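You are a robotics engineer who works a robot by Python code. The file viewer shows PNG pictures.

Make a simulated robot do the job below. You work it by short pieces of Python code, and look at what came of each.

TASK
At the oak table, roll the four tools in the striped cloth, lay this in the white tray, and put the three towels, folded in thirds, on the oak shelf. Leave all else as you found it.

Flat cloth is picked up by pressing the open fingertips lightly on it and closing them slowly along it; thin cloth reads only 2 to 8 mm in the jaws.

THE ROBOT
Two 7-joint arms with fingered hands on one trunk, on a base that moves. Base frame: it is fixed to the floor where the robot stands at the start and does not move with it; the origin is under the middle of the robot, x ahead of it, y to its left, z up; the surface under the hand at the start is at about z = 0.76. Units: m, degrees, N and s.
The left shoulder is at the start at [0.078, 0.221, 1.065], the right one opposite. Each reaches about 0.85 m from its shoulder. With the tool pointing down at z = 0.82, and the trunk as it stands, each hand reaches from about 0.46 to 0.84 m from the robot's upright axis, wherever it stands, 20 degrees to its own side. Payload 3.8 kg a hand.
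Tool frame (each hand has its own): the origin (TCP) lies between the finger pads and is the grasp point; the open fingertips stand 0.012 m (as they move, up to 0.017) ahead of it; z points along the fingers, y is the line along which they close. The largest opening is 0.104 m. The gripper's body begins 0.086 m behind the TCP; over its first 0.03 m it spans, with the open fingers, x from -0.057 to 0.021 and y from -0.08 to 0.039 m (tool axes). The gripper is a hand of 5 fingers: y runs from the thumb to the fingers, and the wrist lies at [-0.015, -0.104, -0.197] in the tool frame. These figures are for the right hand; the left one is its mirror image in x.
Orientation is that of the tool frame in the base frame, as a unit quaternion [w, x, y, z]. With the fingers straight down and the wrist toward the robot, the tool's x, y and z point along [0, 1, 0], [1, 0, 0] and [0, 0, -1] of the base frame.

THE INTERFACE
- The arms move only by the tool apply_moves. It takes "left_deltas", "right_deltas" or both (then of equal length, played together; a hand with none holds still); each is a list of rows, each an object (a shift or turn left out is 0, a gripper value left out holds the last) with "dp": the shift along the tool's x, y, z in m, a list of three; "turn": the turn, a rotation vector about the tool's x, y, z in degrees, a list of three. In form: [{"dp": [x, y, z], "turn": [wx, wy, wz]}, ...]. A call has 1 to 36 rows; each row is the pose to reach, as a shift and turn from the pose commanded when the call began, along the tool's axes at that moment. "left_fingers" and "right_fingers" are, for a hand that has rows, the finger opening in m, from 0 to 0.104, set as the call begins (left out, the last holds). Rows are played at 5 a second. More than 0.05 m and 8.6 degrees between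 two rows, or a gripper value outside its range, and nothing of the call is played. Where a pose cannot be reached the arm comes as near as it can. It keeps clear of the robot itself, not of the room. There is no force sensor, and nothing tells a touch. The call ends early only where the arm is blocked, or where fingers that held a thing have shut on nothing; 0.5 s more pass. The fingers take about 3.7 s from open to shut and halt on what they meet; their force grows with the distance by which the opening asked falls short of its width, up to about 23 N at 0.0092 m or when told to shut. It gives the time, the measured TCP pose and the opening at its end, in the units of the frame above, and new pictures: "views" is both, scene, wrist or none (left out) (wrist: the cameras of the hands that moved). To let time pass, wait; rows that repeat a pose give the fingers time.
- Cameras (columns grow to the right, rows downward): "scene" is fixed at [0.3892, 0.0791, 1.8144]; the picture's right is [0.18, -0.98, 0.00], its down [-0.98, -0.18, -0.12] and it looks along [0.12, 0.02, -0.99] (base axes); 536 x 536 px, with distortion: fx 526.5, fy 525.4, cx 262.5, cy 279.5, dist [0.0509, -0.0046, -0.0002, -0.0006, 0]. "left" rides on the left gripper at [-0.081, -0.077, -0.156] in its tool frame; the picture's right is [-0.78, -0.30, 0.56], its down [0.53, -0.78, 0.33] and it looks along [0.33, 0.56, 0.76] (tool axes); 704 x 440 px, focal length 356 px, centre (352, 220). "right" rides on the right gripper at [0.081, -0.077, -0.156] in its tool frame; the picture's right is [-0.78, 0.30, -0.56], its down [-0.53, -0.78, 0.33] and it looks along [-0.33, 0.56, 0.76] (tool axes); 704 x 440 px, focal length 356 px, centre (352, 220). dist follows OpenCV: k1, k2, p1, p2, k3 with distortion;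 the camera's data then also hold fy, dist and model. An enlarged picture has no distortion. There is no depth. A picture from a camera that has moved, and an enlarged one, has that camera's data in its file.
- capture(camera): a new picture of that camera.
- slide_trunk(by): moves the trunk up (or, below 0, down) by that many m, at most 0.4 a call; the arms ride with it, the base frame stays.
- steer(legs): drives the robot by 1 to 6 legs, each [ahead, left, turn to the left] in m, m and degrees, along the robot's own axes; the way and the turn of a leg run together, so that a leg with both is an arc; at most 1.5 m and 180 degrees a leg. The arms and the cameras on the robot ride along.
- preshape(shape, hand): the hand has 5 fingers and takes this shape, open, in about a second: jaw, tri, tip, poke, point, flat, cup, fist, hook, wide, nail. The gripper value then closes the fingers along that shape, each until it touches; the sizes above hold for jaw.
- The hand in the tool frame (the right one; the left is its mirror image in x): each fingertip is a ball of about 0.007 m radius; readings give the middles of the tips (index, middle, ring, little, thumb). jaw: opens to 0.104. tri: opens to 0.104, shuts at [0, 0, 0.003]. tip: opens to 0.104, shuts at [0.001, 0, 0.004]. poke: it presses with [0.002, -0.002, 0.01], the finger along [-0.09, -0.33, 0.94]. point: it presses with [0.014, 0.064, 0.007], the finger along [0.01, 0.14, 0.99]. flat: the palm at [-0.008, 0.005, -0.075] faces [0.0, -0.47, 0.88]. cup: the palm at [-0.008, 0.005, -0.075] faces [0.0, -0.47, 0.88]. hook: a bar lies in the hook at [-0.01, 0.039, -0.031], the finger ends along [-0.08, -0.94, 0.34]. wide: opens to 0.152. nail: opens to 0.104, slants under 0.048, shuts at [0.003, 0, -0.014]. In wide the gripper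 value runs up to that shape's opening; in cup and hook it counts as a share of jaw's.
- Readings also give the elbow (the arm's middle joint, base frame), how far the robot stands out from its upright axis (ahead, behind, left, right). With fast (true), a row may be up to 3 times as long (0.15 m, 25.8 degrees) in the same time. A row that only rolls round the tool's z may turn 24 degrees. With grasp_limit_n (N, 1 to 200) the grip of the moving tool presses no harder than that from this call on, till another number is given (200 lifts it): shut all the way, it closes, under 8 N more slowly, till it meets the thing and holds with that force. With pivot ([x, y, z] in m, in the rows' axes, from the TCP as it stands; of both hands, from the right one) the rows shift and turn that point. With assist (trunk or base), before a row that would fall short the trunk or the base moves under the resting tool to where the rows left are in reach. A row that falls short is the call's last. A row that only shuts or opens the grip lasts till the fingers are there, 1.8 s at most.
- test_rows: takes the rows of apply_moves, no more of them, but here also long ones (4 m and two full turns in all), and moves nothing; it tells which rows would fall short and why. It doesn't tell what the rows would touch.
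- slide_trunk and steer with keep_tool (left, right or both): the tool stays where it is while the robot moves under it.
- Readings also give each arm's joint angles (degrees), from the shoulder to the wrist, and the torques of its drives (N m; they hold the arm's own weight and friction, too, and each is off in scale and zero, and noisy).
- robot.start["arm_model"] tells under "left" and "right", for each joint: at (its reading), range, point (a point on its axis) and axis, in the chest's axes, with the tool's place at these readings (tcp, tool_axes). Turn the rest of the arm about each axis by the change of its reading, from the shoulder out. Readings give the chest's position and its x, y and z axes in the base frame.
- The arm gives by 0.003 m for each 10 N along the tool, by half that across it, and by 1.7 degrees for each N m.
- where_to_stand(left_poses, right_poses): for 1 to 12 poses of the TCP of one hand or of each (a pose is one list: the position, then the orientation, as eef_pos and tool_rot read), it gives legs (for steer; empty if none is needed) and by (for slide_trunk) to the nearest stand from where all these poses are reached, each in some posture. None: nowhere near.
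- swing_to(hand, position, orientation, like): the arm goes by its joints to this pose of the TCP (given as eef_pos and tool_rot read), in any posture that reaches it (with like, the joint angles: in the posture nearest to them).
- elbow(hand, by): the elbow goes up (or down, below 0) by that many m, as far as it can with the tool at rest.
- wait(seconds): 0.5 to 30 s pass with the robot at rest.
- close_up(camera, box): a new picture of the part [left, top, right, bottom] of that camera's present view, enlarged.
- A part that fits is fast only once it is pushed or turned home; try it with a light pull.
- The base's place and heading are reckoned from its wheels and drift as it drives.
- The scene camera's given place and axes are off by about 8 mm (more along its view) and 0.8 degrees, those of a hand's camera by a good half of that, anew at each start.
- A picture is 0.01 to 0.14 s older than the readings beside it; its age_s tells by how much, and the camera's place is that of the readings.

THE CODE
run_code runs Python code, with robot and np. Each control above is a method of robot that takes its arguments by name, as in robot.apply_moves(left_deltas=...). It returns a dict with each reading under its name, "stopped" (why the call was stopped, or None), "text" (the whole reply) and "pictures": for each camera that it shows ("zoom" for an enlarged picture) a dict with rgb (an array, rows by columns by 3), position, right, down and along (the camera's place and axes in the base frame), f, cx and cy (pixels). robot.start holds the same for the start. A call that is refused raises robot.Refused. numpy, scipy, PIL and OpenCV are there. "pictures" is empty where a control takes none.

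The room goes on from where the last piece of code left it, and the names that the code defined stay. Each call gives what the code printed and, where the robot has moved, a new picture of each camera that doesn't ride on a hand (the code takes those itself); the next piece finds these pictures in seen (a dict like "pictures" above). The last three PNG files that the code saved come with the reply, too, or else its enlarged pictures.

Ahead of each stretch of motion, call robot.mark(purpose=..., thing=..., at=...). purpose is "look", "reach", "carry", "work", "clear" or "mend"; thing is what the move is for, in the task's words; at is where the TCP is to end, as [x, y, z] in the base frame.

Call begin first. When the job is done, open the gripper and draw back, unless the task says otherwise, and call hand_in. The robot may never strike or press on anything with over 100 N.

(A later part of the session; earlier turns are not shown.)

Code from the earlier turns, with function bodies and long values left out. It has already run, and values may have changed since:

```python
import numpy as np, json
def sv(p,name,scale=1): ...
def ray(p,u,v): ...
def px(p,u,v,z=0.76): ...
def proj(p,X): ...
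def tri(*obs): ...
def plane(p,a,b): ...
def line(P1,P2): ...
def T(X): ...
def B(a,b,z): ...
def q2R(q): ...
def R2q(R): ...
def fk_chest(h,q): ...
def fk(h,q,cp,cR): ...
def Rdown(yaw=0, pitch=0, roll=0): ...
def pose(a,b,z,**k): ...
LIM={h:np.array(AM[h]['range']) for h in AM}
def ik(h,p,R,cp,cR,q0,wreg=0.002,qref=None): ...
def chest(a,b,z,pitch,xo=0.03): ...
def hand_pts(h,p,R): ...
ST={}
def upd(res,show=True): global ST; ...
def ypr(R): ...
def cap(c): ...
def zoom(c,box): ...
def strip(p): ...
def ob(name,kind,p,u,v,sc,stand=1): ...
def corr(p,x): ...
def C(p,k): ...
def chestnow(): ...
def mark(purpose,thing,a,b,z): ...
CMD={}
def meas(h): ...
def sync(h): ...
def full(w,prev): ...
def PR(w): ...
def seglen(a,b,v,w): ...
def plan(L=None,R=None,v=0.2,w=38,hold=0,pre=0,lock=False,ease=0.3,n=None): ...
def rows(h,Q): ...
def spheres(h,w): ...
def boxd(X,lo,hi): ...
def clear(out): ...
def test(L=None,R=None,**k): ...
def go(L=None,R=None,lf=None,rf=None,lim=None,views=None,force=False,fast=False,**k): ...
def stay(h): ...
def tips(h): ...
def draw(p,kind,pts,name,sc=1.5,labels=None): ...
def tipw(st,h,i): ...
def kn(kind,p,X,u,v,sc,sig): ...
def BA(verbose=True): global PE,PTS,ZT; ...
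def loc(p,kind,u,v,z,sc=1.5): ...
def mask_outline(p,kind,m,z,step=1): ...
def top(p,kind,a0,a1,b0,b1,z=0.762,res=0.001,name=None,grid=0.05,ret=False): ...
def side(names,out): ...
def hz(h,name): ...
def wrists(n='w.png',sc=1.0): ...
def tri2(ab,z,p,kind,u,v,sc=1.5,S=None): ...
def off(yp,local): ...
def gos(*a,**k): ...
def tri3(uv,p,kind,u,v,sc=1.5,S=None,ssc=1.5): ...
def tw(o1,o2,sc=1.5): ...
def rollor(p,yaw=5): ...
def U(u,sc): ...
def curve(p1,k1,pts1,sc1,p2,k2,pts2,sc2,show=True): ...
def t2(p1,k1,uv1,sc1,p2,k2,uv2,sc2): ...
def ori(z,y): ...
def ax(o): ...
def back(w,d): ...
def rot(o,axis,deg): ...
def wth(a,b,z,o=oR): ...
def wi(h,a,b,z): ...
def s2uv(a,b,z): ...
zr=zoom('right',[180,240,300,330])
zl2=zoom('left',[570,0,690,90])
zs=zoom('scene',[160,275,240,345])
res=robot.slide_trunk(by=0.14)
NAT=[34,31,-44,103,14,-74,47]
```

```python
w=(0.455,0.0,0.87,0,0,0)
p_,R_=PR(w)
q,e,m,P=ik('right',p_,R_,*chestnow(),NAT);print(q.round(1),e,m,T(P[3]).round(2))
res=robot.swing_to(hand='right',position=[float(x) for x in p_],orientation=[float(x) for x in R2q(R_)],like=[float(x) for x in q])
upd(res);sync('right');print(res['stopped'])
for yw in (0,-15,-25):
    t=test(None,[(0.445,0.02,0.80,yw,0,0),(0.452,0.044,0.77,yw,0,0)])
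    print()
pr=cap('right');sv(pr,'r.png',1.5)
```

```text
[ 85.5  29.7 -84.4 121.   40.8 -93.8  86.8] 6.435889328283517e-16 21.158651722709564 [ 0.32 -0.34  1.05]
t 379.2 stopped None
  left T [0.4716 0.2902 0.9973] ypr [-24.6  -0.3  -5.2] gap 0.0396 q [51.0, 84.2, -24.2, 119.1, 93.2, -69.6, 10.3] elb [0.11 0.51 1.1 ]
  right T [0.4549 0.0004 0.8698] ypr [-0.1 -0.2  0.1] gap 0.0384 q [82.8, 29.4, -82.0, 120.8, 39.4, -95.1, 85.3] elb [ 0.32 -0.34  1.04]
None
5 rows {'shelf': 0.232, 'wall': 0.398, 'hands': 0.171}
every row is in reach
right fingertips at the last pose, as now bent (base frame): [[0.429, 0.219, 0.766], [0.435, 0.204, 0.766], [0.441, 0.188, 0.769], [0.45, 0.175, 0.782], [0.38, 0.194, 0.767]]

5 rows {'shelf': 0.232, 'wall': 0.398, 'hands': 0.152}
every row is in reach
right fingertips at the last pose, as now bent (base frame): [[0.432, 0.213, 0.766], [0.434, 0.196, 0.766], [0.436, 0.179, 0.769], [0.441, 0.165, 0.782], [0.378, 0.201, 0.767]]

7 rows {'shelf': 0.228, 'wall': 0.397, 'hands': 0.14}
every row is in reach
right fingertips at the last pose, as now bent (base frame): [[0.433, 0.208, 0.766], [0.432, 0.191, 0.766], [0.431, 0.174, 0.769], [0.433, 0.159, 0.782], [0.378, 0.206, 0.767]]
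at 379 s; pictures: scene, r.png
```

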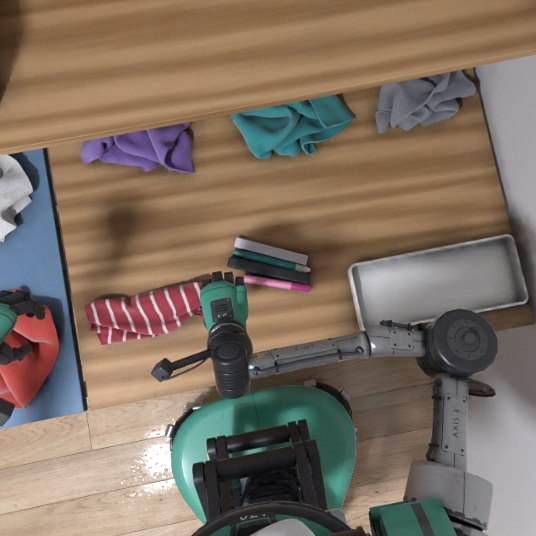

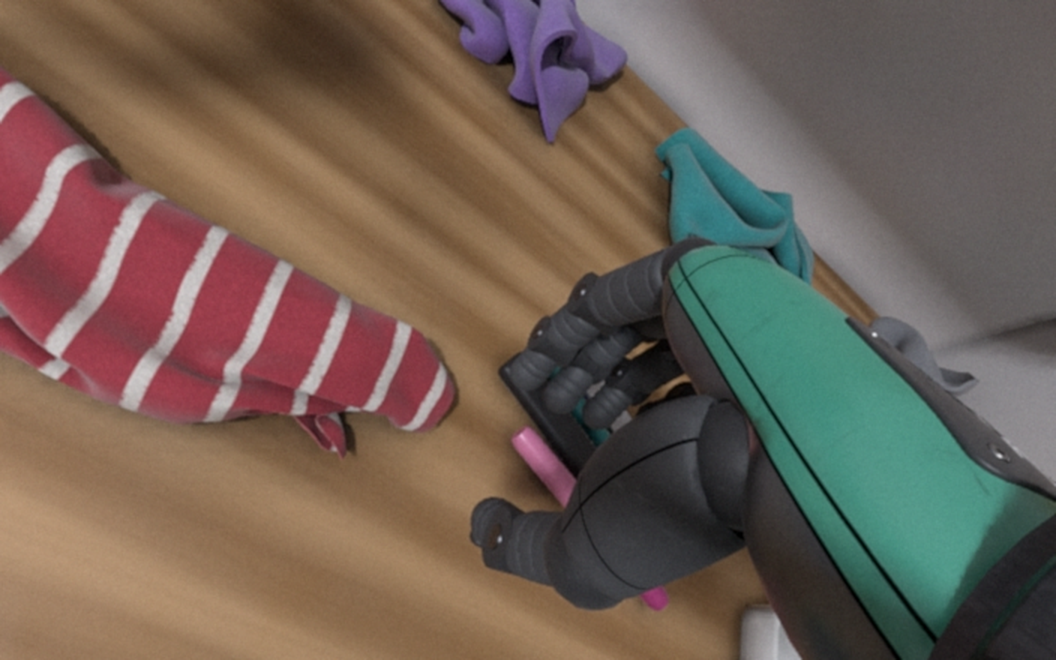

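```python
mark('reach','corner of the striped cloth',0.449,0.041,0.77)
res=gos(None,[(0.442,0.012,0.80,-22,0,0),(0.440,0.020,0.776,-25,-0.3,0)],rf=0.024,v=0.12,views='wrist')
pr=res['pictures']['right'];sv(pr,'r.png',1.5)
zr=zoom('right',[240,230,420,380]);sv(zr,'zr.png',1.5)
print(tips('right'))
```

```text
r t=380.9 rows 6 [0.4404 0.0196 0.7759] [-24.8   0.1  -0.2] err [ 0.4 -0.4 -0.1] gap 0.022 elb [ 0.32 -0.28  0.98]
[[ 0.4606  0.0168  0.7718]
 [ 0.4527  0.0016  0.7718]
 [ 0.4465 -0.0145  0.7769]
 [ 0.4425 -0.0283  0.789 ]
 [ 0.4223  0.0282  0.7726]]
at 381 s; pictures: scene, r.png, zr.png
```

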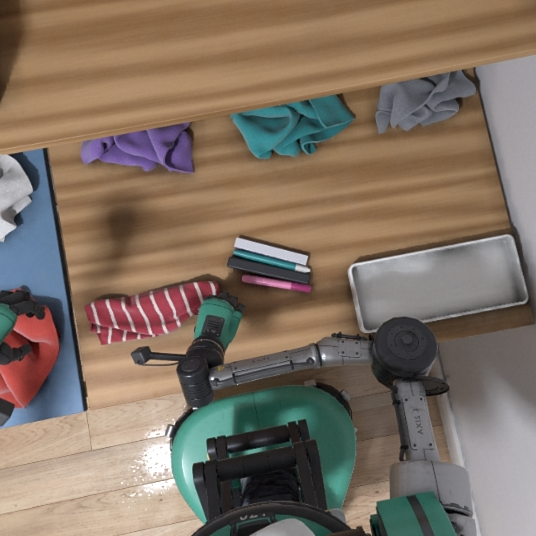

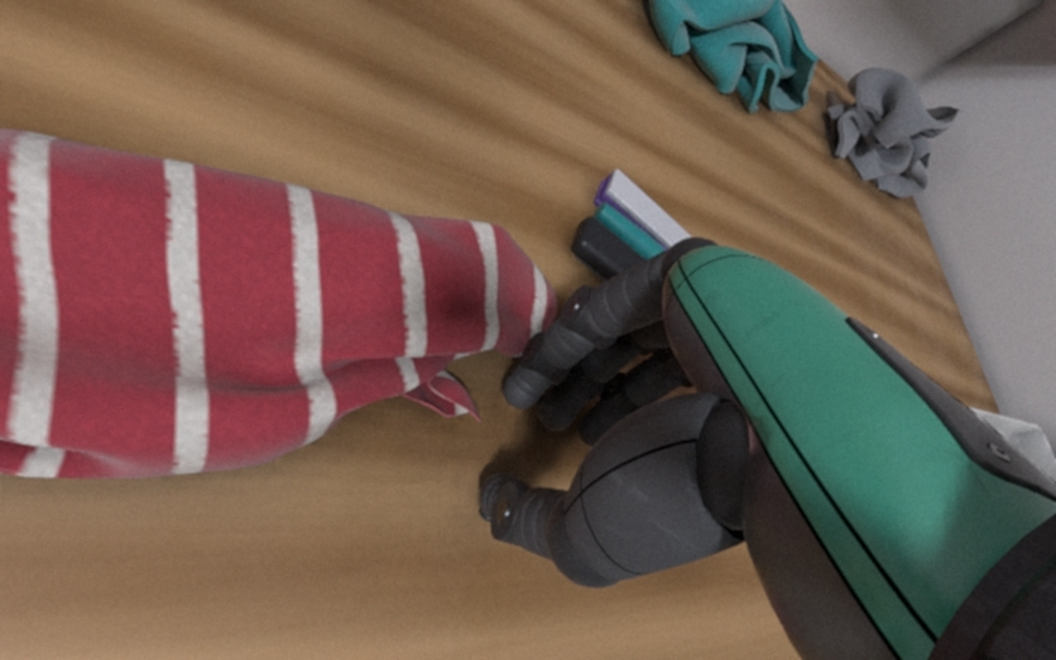

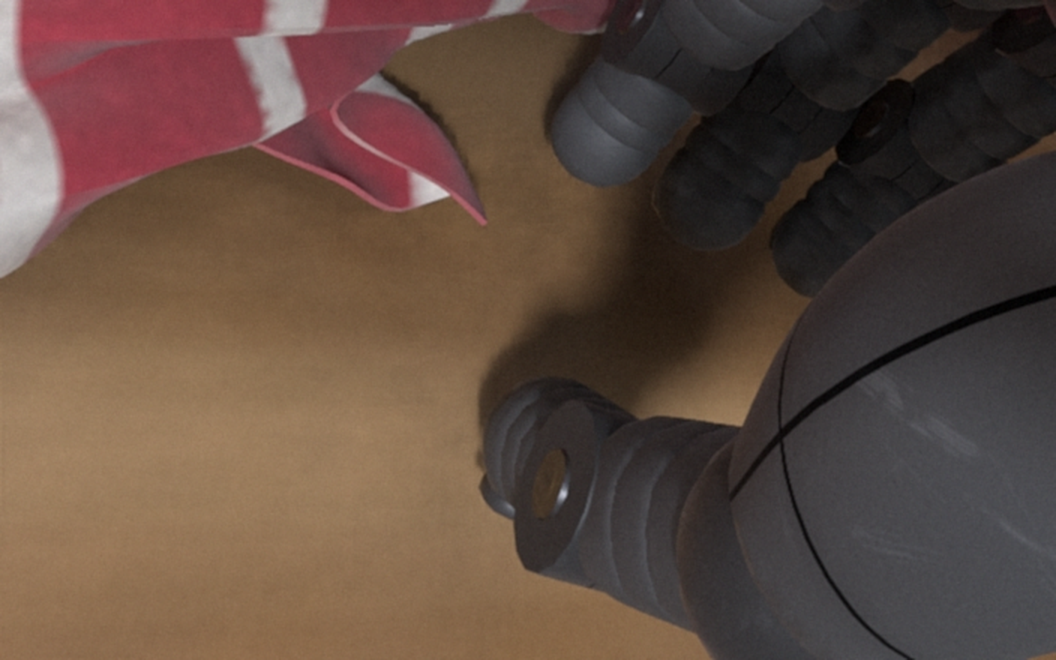

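```python
print('index',loc(zr,'right',603,135,0.7728))
for nm,uv,z in [('tip',(486,222),0.7757),('lowbend',(395,210),0.7678),('loop',(335,112),0.7759),('far base',(400,85),0.766),('low in',(258,147),0.771),('strip edge',(410,45),0.772),('strip edge2',(520,15),0.772)]:
    print(nm,loc(zr,'right',*uv,z).round(4))
```

```text
index [0.4599 0.0183 0.7728]
tip [0.4468 0.0376 0.7757]
lowbend [0.4494 0.0454 0.7678]
loop [0.4579 0.0568 0.7759]
far base [0.4655 0.0436 0.766 ]
low in [0.4545 0.0638 0.771 ]
strip edge [0.4686 0.0452 0.772 ]
strip edge2 [0.4748 0.0295 0.772 ]
at 381 s; pictures: none, as the robot has not moved
```

```python
res=gos(None,[(0.444,0.030,0.7705),(0.449,0.043,0.7695,-25,-0.3,0)],v=0.04)
zr=zoom('right',[240,230,420,380]);sv(zr,'zr0.png',1.5)
res=gos(None,[(0.4515,0.042,0.769)],rf=0.0,lim=15,n=6,hold=1)
zr=zoom('right',[240,230,420,380]);sv(zr,'zr.png',1.5)
```

```text
r t=382.3 rows 5 [0.4497 0.0421 0.7695] [-24.7   0.1  -0.2] err [ 0.7 -0.9  0. ] gap 0.0232 elb [ 0.32 -0.25  0.98]
  r t=385.2 rows 7 [0.4517 0.0413 0.7696] [-24.8   0.1  -0.2] err [ 0.2 -0.7  0.6] gap 0.0 elb [ 0.32 -0.26  0.98]
at 385 s; pictures: scene, zr0.png, zr.png
```

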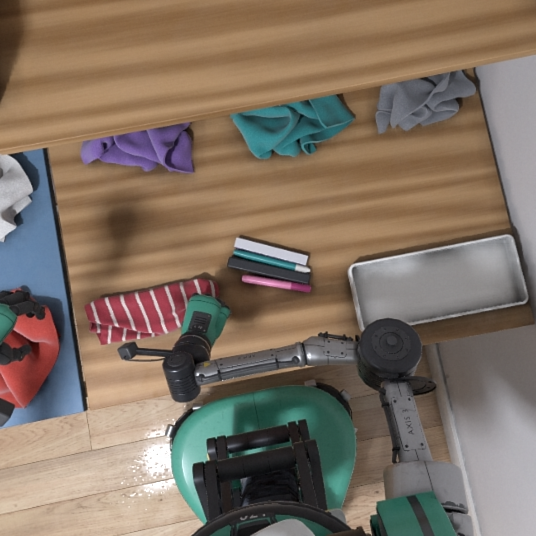

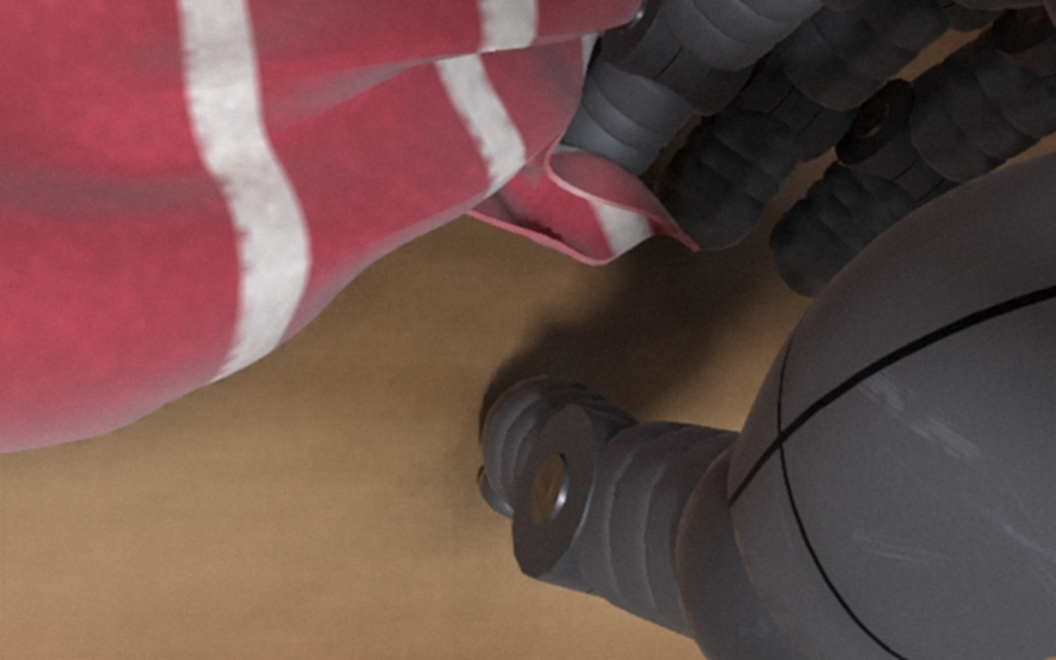

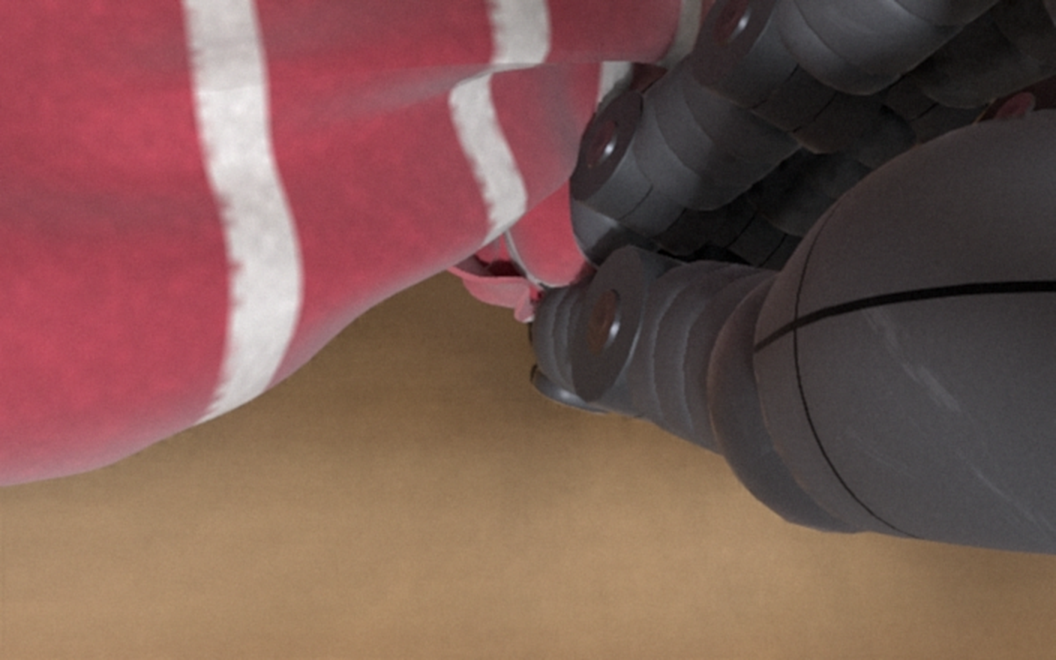

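```python
R1=[(0.44,0.055,0.81,-18,0,0),(0.46,0.085,0.92,5,5,0),(0.52,0.10,1.11,25,25,0)]
t=test(None,R1)
mark('mend','striped cloth',0.52,0.10,1.11)
if 'every row' in t['text']:
    res=gos(None,R1,v=0.2)
    pl=cap('left');sv(pl,'l.png',1.5);pr=cap('right');sv(pr,'r.png',1.5)
```

```text
11 rows {'shelf': 0.116, 'wall': 0.332, 'hands': 0.065}
every row is in reach
right fingertips at the last pose, as now bent (base frame): [[0.448, 0.289, 1.107], [0.456, 0.275, 1.107], [0.468, 0.262, 1.11], [0.476, 0.248, 1.122], [0.447, 0.278, 1.104]]
  r t=387.9 rows 11 [0.5193 0.0999 1.1101] [24.8 25.2 -0.2] err [-0.7 -0.1  0.1] gap 0.0 elb [ 0.35 -0.29  1.12]
at 389 s; pictures: scene, l.png, r.png
```

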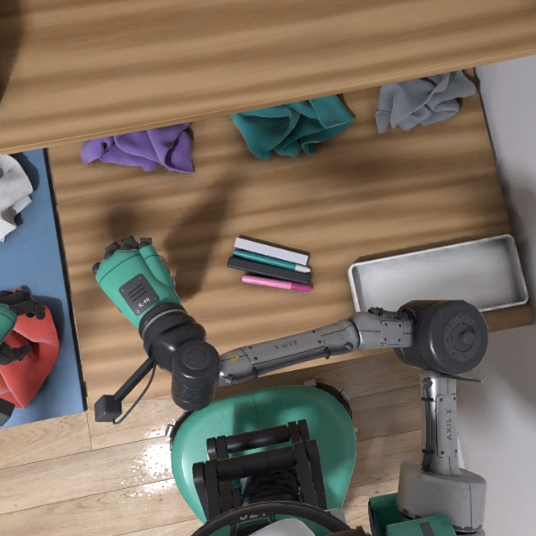

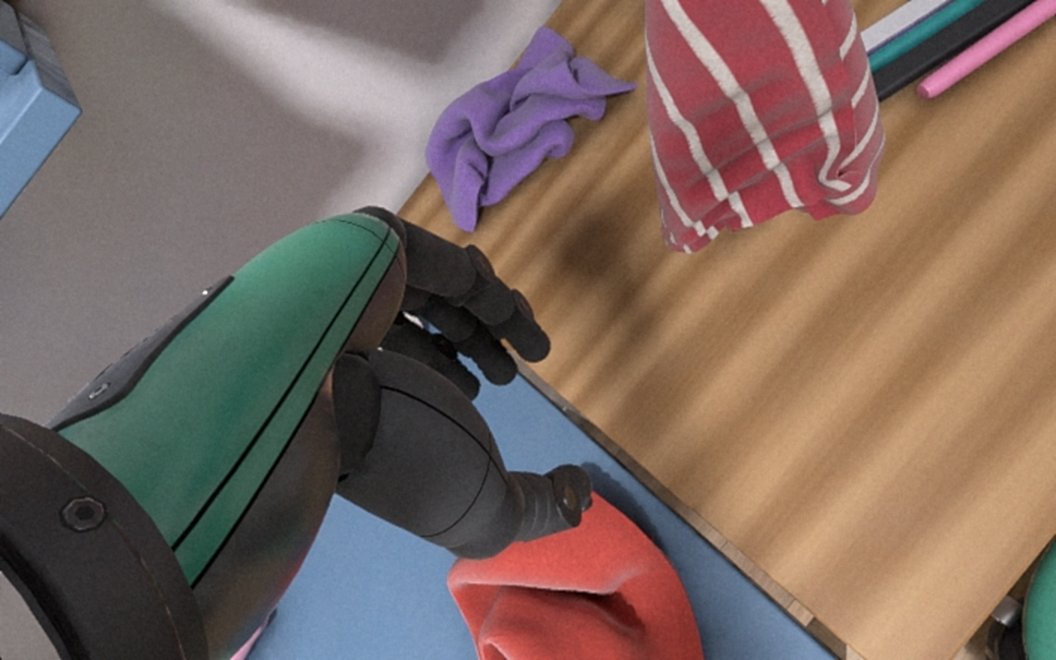

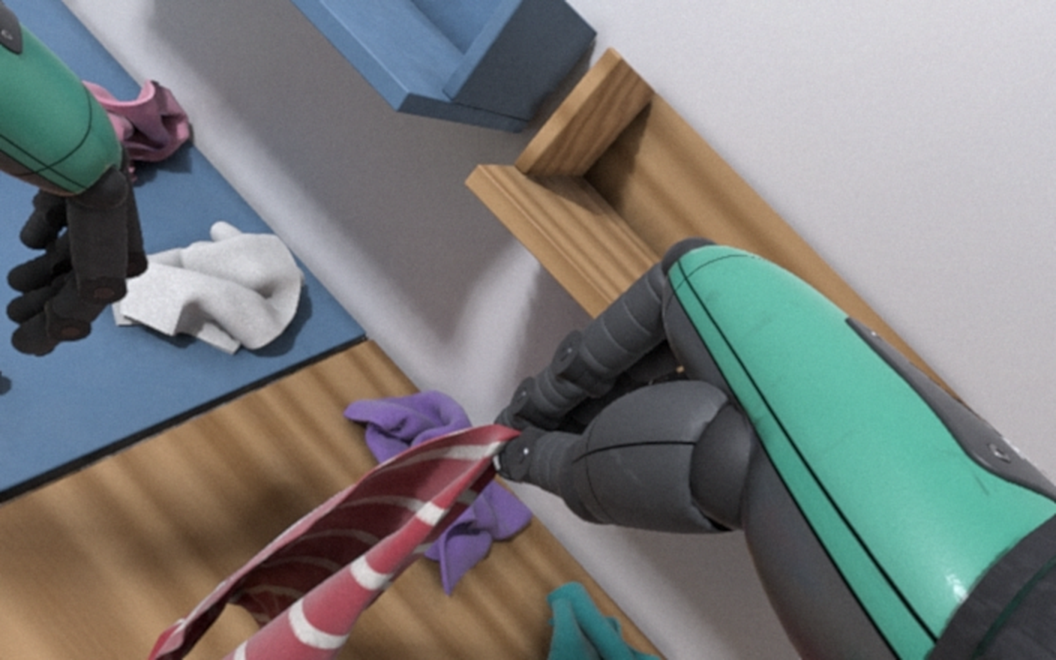

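```python
zl=zoom('left',[380,0,650,180]);sv(zl,'zl.png',1.5)
zr=zoom('right',[60,260,360,440]);sv(zr,'zr.png',1.5)
zs=zoom('scene',[90,160,260,330]);sv(zs,'zs.png',1.5)
```

```text
at 393 s; pictures: zl.png, zr.png, zs.png
```

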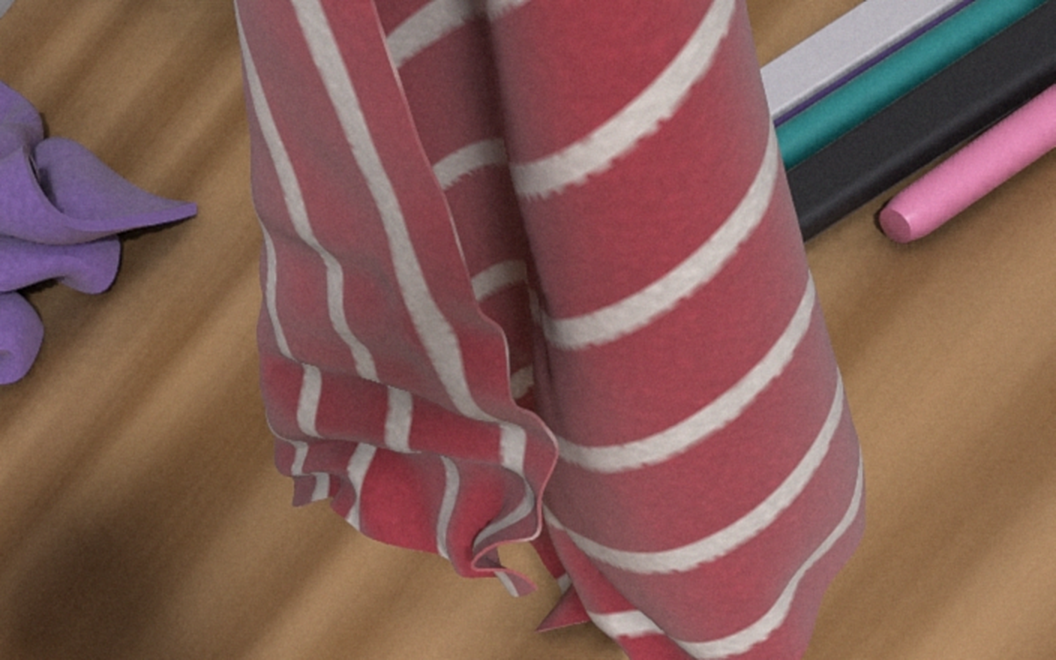

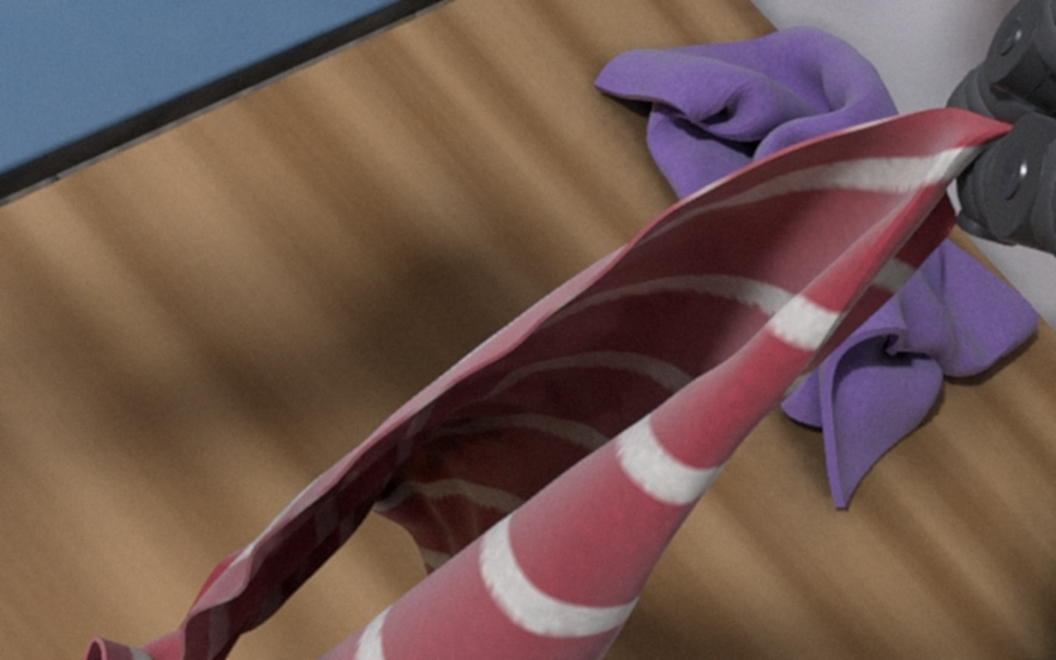

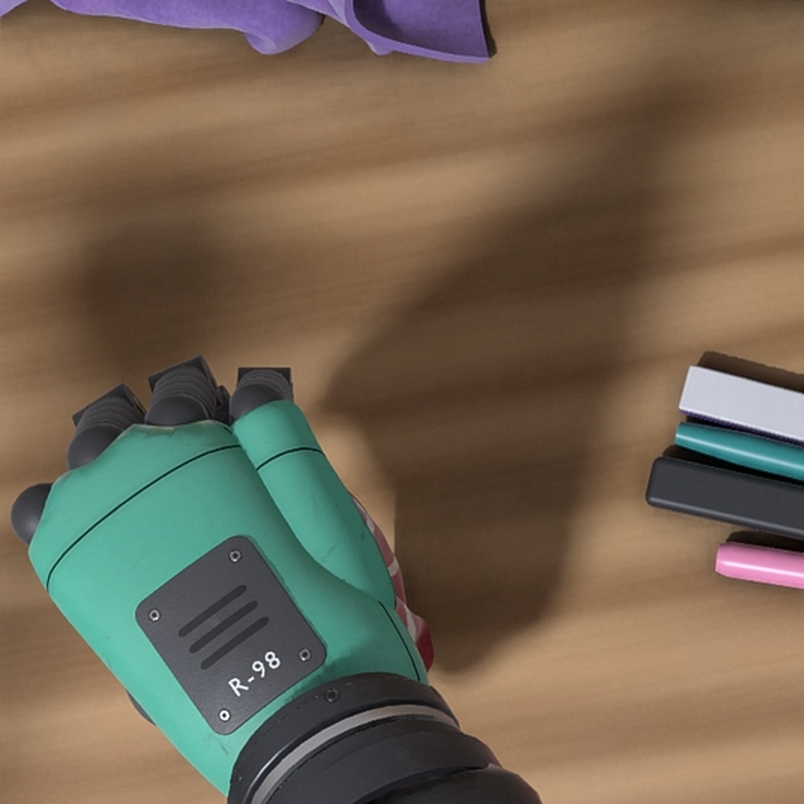

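```python
res=robot.wait(seconds=2);upd(res,False)
pl=cap('left');sv(pl,'l.png',1.5)
zl=zoom('left',[400,20,670,200]);sv(zl,'zl.png',1.5)
pr=cap('right');sv(pr,'r.png',1.5)
```

```text
at 395 s; pictures: scene, l.png, zl.png, r.png
```

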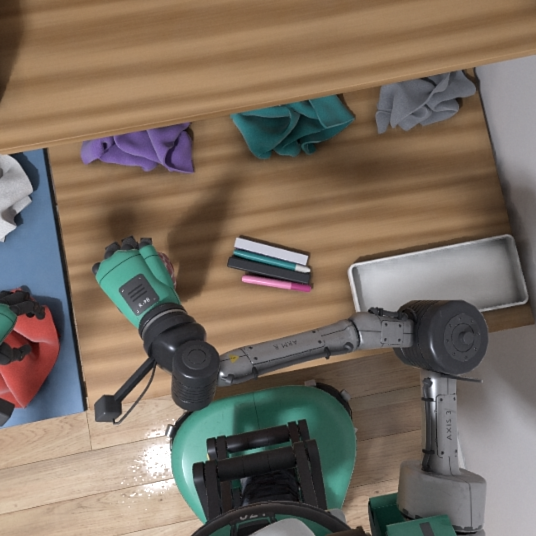

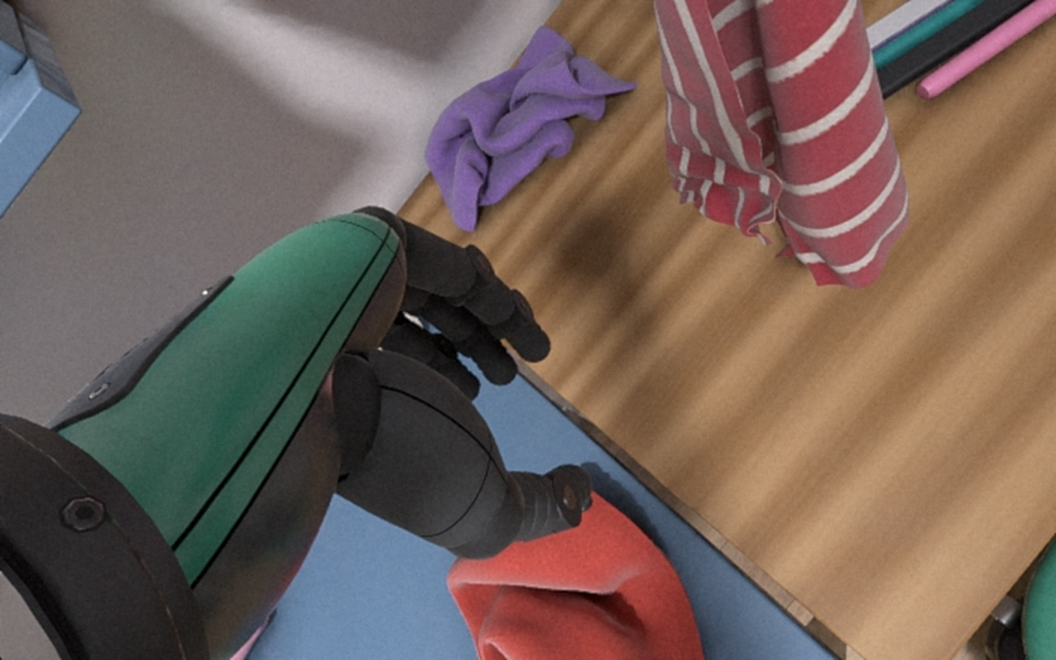

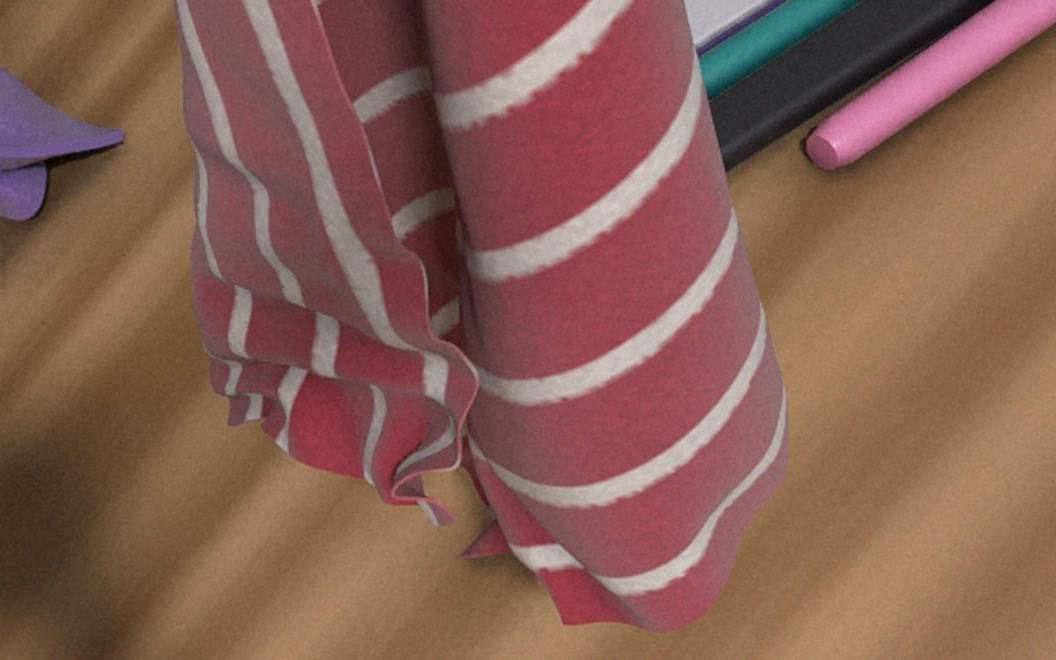

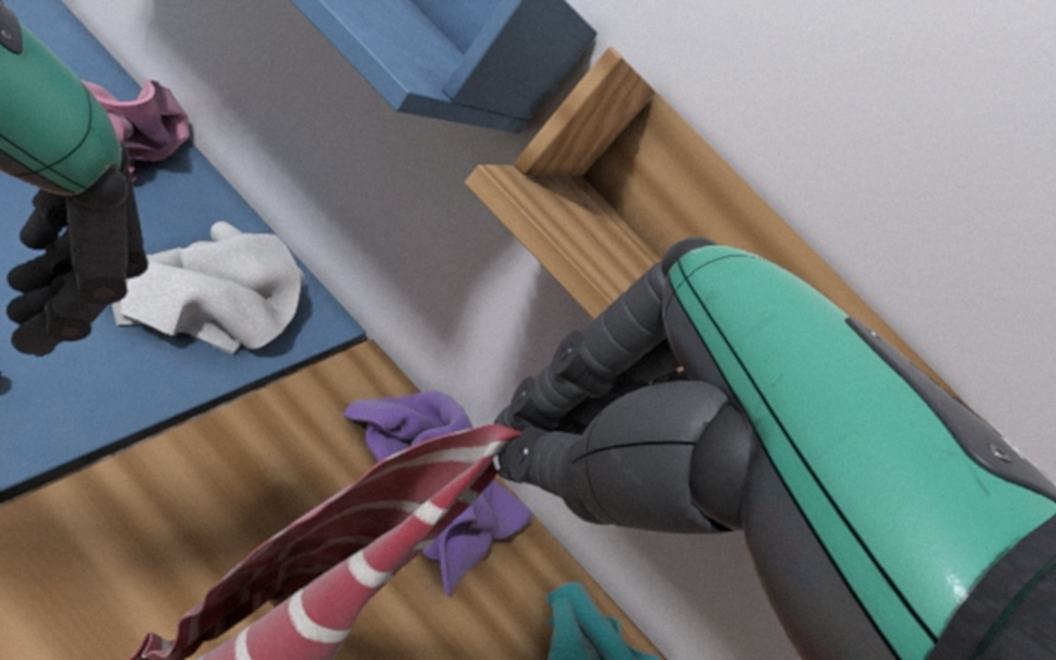

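```python
print('cam',T(C(zl,'left')['position']).round(3))
for z in (0.82,0.84,0.86,0.88,0.90):
    X=loc(zl,'left',440,520,z);print(z,X.round(3),np.linalg.norm(X-meas('right')[:3]).round(3))
print('diag',loc(zl,'left',465,555,0.765).round(3))
zr=zoom('right',[60,350,204,440]);sv(zr,'zr.png',1.5)
zl_a=zl
```

```text
cam [0.372 0.267 1.16 ]
0.82 [0.517 0.127 0.82 ] 0.291
0.84 [0.509 0.136 0.84 ] 0.272
0.86 [0.5   0.144 0.86 ] 0.254
0.88 [0.492 0.152 0.88 ] 0.237
0.9 [0.483 0.16  0.9  ] 0.221
diag [0.527 0.112 0.765]
at 395 s; pictures: zr.png
```

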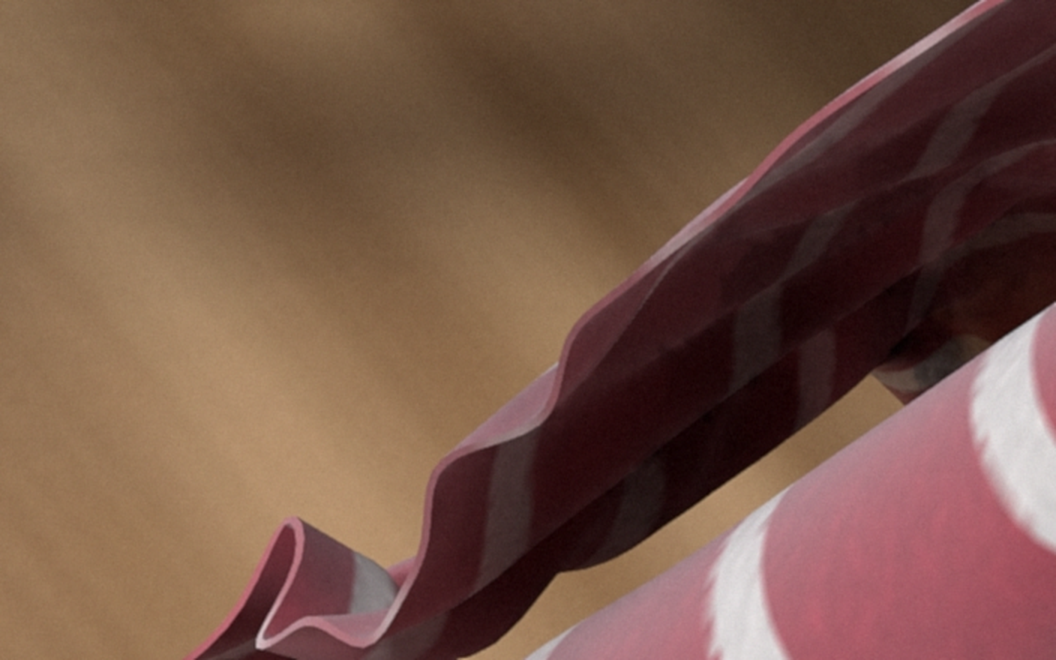

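```python
print('pleat',t2(zl,'left',(392,492),1.5,zr,'right',(293,520),1.5))
print('bend2',t2(zl,'left',(460,466),1.5,zr,'right',(262,645),1.5))
print('bend3',t2(zl,'left',(478,378),1.5,zr,'right',(382,640),1.5))
print('bend4',t2(zl,'left',(428,330),1.5,zr,'right',(440,470),1.5))
```

```text
pleat (array([0.4951, 0.1548, 0.8903]), 0.0045)
bend2 (array([0.4839, 0.1464, 0.8966]), 0.004)
bend3 (array([0.4828, 0.1379, 0.9178]), 0.004)
bend4 (array([0.4851, 0.1448, 0.9412]), 0.0044)
at 395 s; pictures: none, as the robot has not moved
```

```python
for zd,yd in [((0.7,0.0,-0.7),(0.15,-1,0)),((0.6,-0.15,-0.75),(0.2,-1,0.3)),((0.5,0,-0.85),(0.15,-1,0))]:
    o=ori(zd,yd);g=(0.503,0.152,0.888)+o
    pre=tuple(np.array(g[:3])+np.array([-0.05,0.012,0.0]))+o
    print(np.round(o,1));t=test([pre,g],None);print()
```

```text
[-81.5   6.   44.7]
20 rows {'shelf': 0.137, 'wall': 0.367, 'hands': 0.083}
every row is in reach
left fingertips at the last pose, as now bent (base frame): [[0.423, 0.297, 0.885], [0.434, 0.303, 0.897], [0.442, 0.308, 0.911], [0.444, 0.308, 0.931], [0.403, 0.349, 0.886]]

[-67.5  22.3  33.5]
16 rows {'shelf': 0.137, 'wall': 0.367, 'hands': 0.085}
every row is in reach
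left fingertips at the last pose, as now bent (base frame): [[0.425, 0.298, 0.892], [0.435, 0.307, 0.901], [0.444, 0.316, 0.913], [0.445, 0.322, 0.932], [0.401, 0.346, 0.879]]

[-81.5   4.3  30.2]
17 rows {'shelf': 0.137, 'wall': 0.367, 'hands': 0.081}
every row is in reach
left fingertips at the last pose, as now bent (base frame): [[0.422, 0.297, 0.885], [0.435, 0.304, 0.894], [0.447, 0.31, 0.905], [0.453, 0.312, 0.924], [0.401, 0.348, 0.885]]
at 395 s; pictures: scene
```

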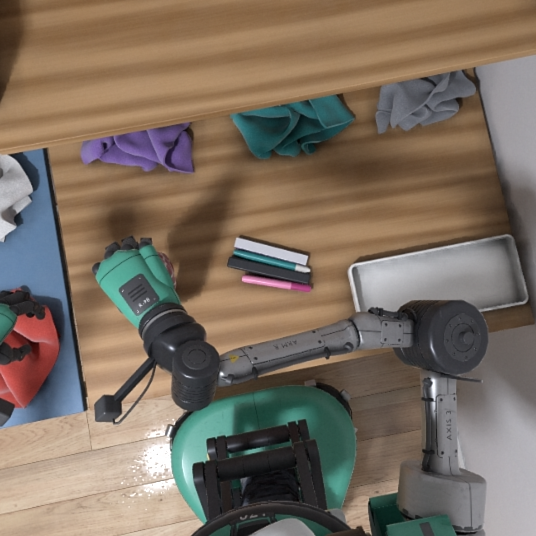

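```python
o=ori((0.7,0.0,-0.7),(0.15,-1,0))
L1=[(0.44,0.225,0.925,-60,4,25),(0.442,0.165,0.887)+o]
t=test(L1,None)
mark('reach','second corner of the striped cloth',0.503,0.152,0.887)
if 'every row' in t['text']:
    res=gos(L1,None,lf=0.034,v=0.2)
    pl=cap('left');sv(pl,'l.png',1.5);pr=cap('right');sv(pr,'r.png',1.5)
    print(tips('left'))
```

```text
12 rows {'shelf': 0.138, 'wall': 0.368, 'hands': 0.092}
every row is in reach
left fingertips at the last pose, as now bent (base frame): [[0.362, 0.288, 0.884], [0.372, 0.294, 0.896], [0.381, 0.298, 0.91], [0.382, 0.298, 0.93], [0.341, 0.339, 0.884]]
  l t=397.6 rows 12 [0.4409 0.1642 0.8882] [-81.6   5.8  44.9] err [-1.1 -0.8  1.2] gap 0.0356 elb [0.09 0.51 1.1 ]
[[0.4404 0.1392 0.8824]
 [0.4536 0.1418 0.8951]
 [0.462  0.1418 0.9094]
 [0.465  0.1416 0.9286]
 [0.4417 0.1892 0.8835]]
at 398 s; pictures: scene, l.png, r.png
```

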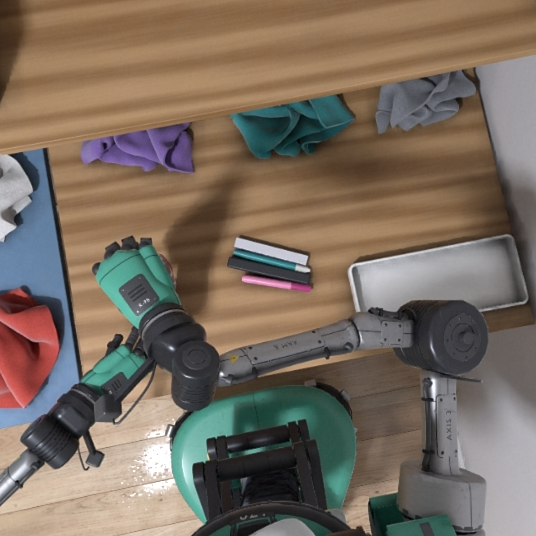

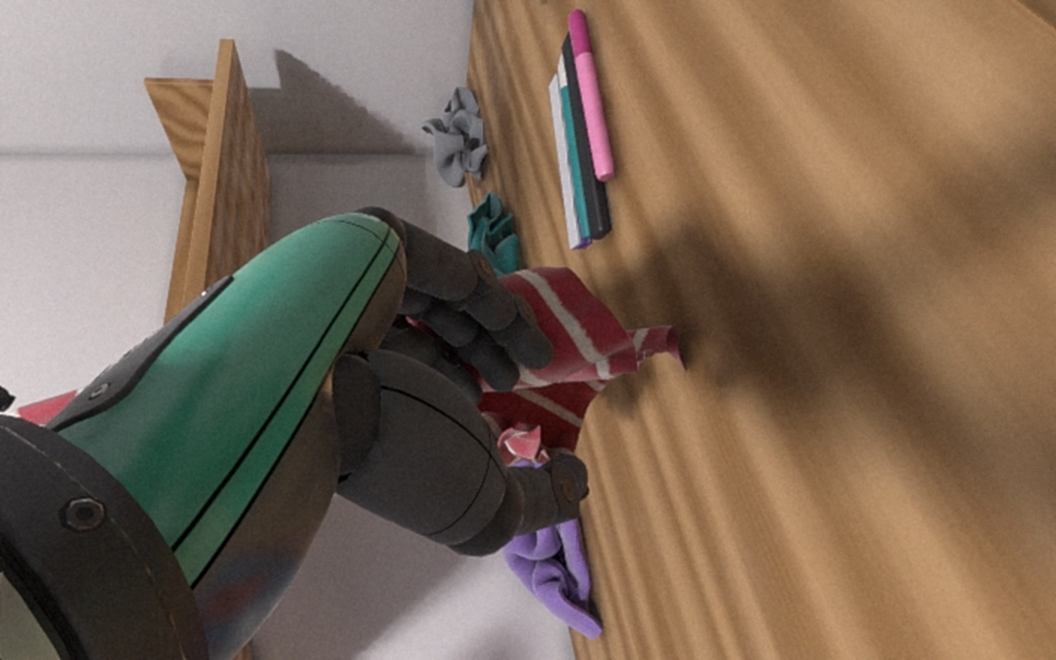

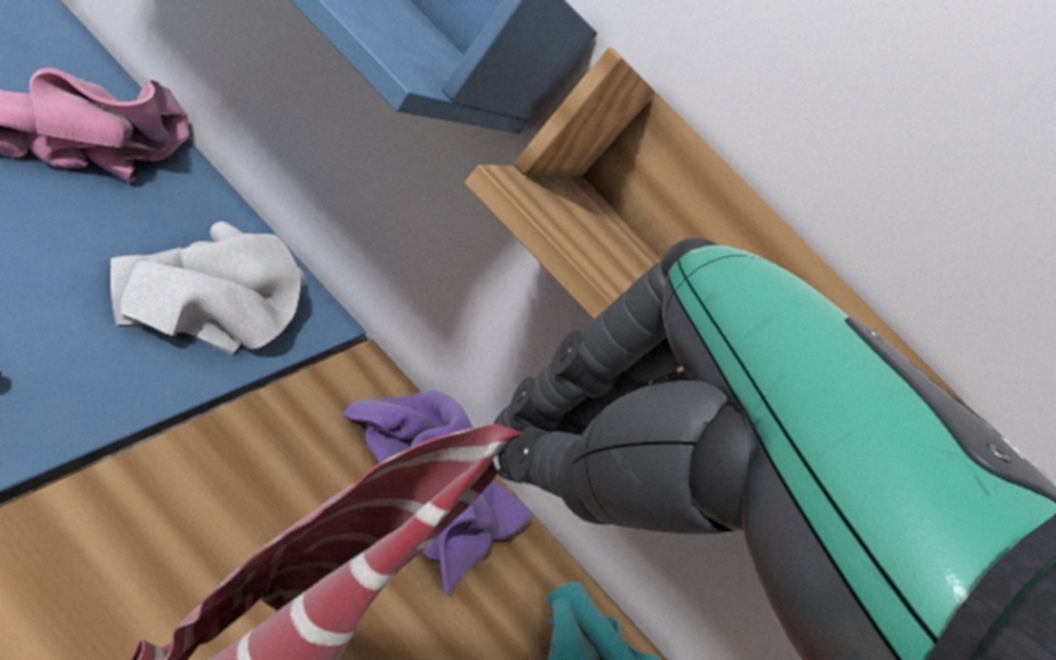

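```python
zl=zoom('left',[290,235,434,325]);sv(zl,'zl.png',1.5)
zr=zoom('right',[60,350,204,440]);sv(zr,'zr.png',1.5)
```

```text
at 398 s; pictures: zl.png, zr.png
```

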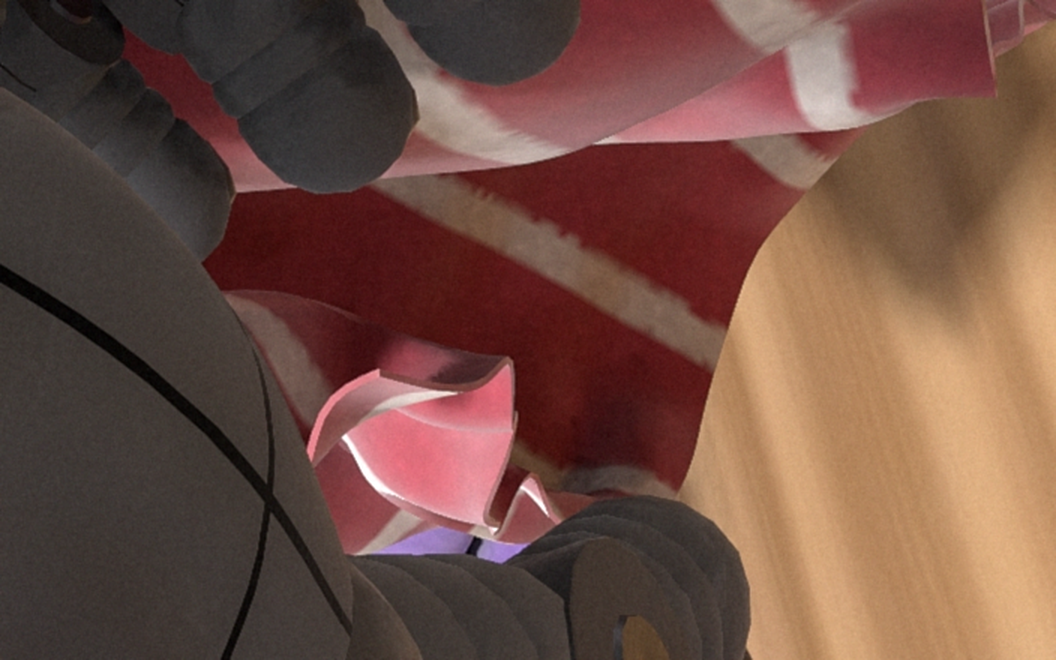

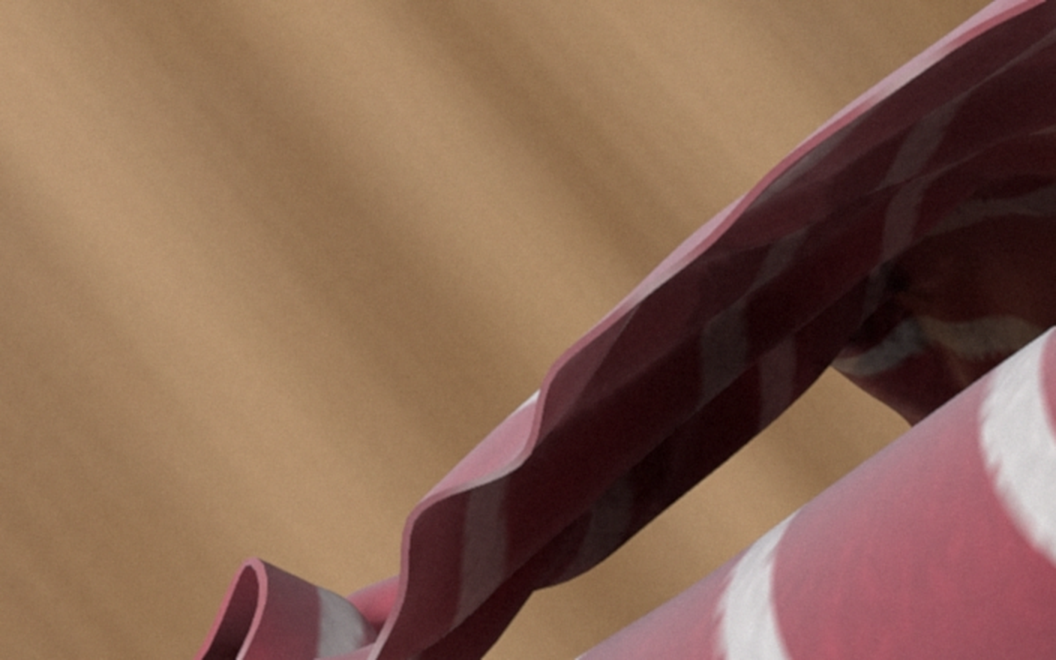

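```python
print('corner',t2(zl,'left',(512,360),1.5,zl_a,'left',(455,518),1.5))
print('k1',t2(zl,'left',(380,372),1.5,zl_a,'left',(422,497),1.5))
print('k2',t2(zl,'left',(305,470),1.5,zr,'right',(255,560),1.5))
print('k3',t2(zl,'left',(490,528),1.5,zl_a,'left',(385,503),1.5))
print(T(C(zl,'left')['position']).round(3))
def atA(p,kind,u,v,a,sc=1.5):
    c=T(C(p,kind)['position']);X=loc(p,kind,u,v,c[2]-0.01,sc);d=X-c
    return c+d*(a-c[0])/d[0]
for nm,uv in [('corner',(512,360)),('k1',(380,372)),('k3',(490,528)),('conesurf',(330,185))]:
    print(nm,[atA(zl,'left',*uv,a).round(4) for a in (0.485,0.495,0.505)])
print('middle ball',atA(zl,'left',328,108,0.4536).round(4))
```

```text
corner (array([0.492 , 0.1484, 0.8734]), 0.0009)
k1 (array([0.496 , 0.1487, 0.8844]), 0.0019)
k2 (array([0.4856, 0.1555, 0.8947]), 0.0031)
k3 (array([0.507 , 0.1559, 0.876 ]), 0.0038)
[0.271 0.237 0.938]
corner [array([0.485 , 0.1521, 0.8752]), array([0.495 , 0.1481, 0.8723]), array([0.505 , 0.1442, 0.8694])]
k1 [array([0.485 , 0.1512, 0.8873]), array([0.495 , 0.1472, 0.8849]), array([0.505 , 0.1432, 0.8826])]
k3 [array([0.485 , 0.1669, 0.8811]), array([0.495 , 0.1636, 0.8784]), array([0.505 , 0.1604, 0.8758])]
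conesurf [array([0.485 , 0.1323, 0.8878]), array([0.495 , 0.1274, 0.8854]), array([0.505 , 0.1225, 0.8831])]
middle ball [0.4536 0.1408 0.8938]
at 398 s; pictures: none, as the robot has not moved
```

```python
res=gos([(0.468,0.153,0.886),(0.502,0.151,0.886)],None,lf=0.028,v=0.06)
zl=zoom('left',[280,200,472,320]);sv(zl,'zl.png',1.5)
zr=zoom('right',[20,310,228,440]);sv(zr,'zr.png',1.5)
```

```text
l t=399.5 rows 7 [0.5005 0.1509 0.887 ] [-81.4   5.9  44.7] err [-1.5 -0.1  1. ] gap 0.0272 elb [0.14 0.49 1.03]
at 400 s; pictures: scene, zl.png, zr.png
```

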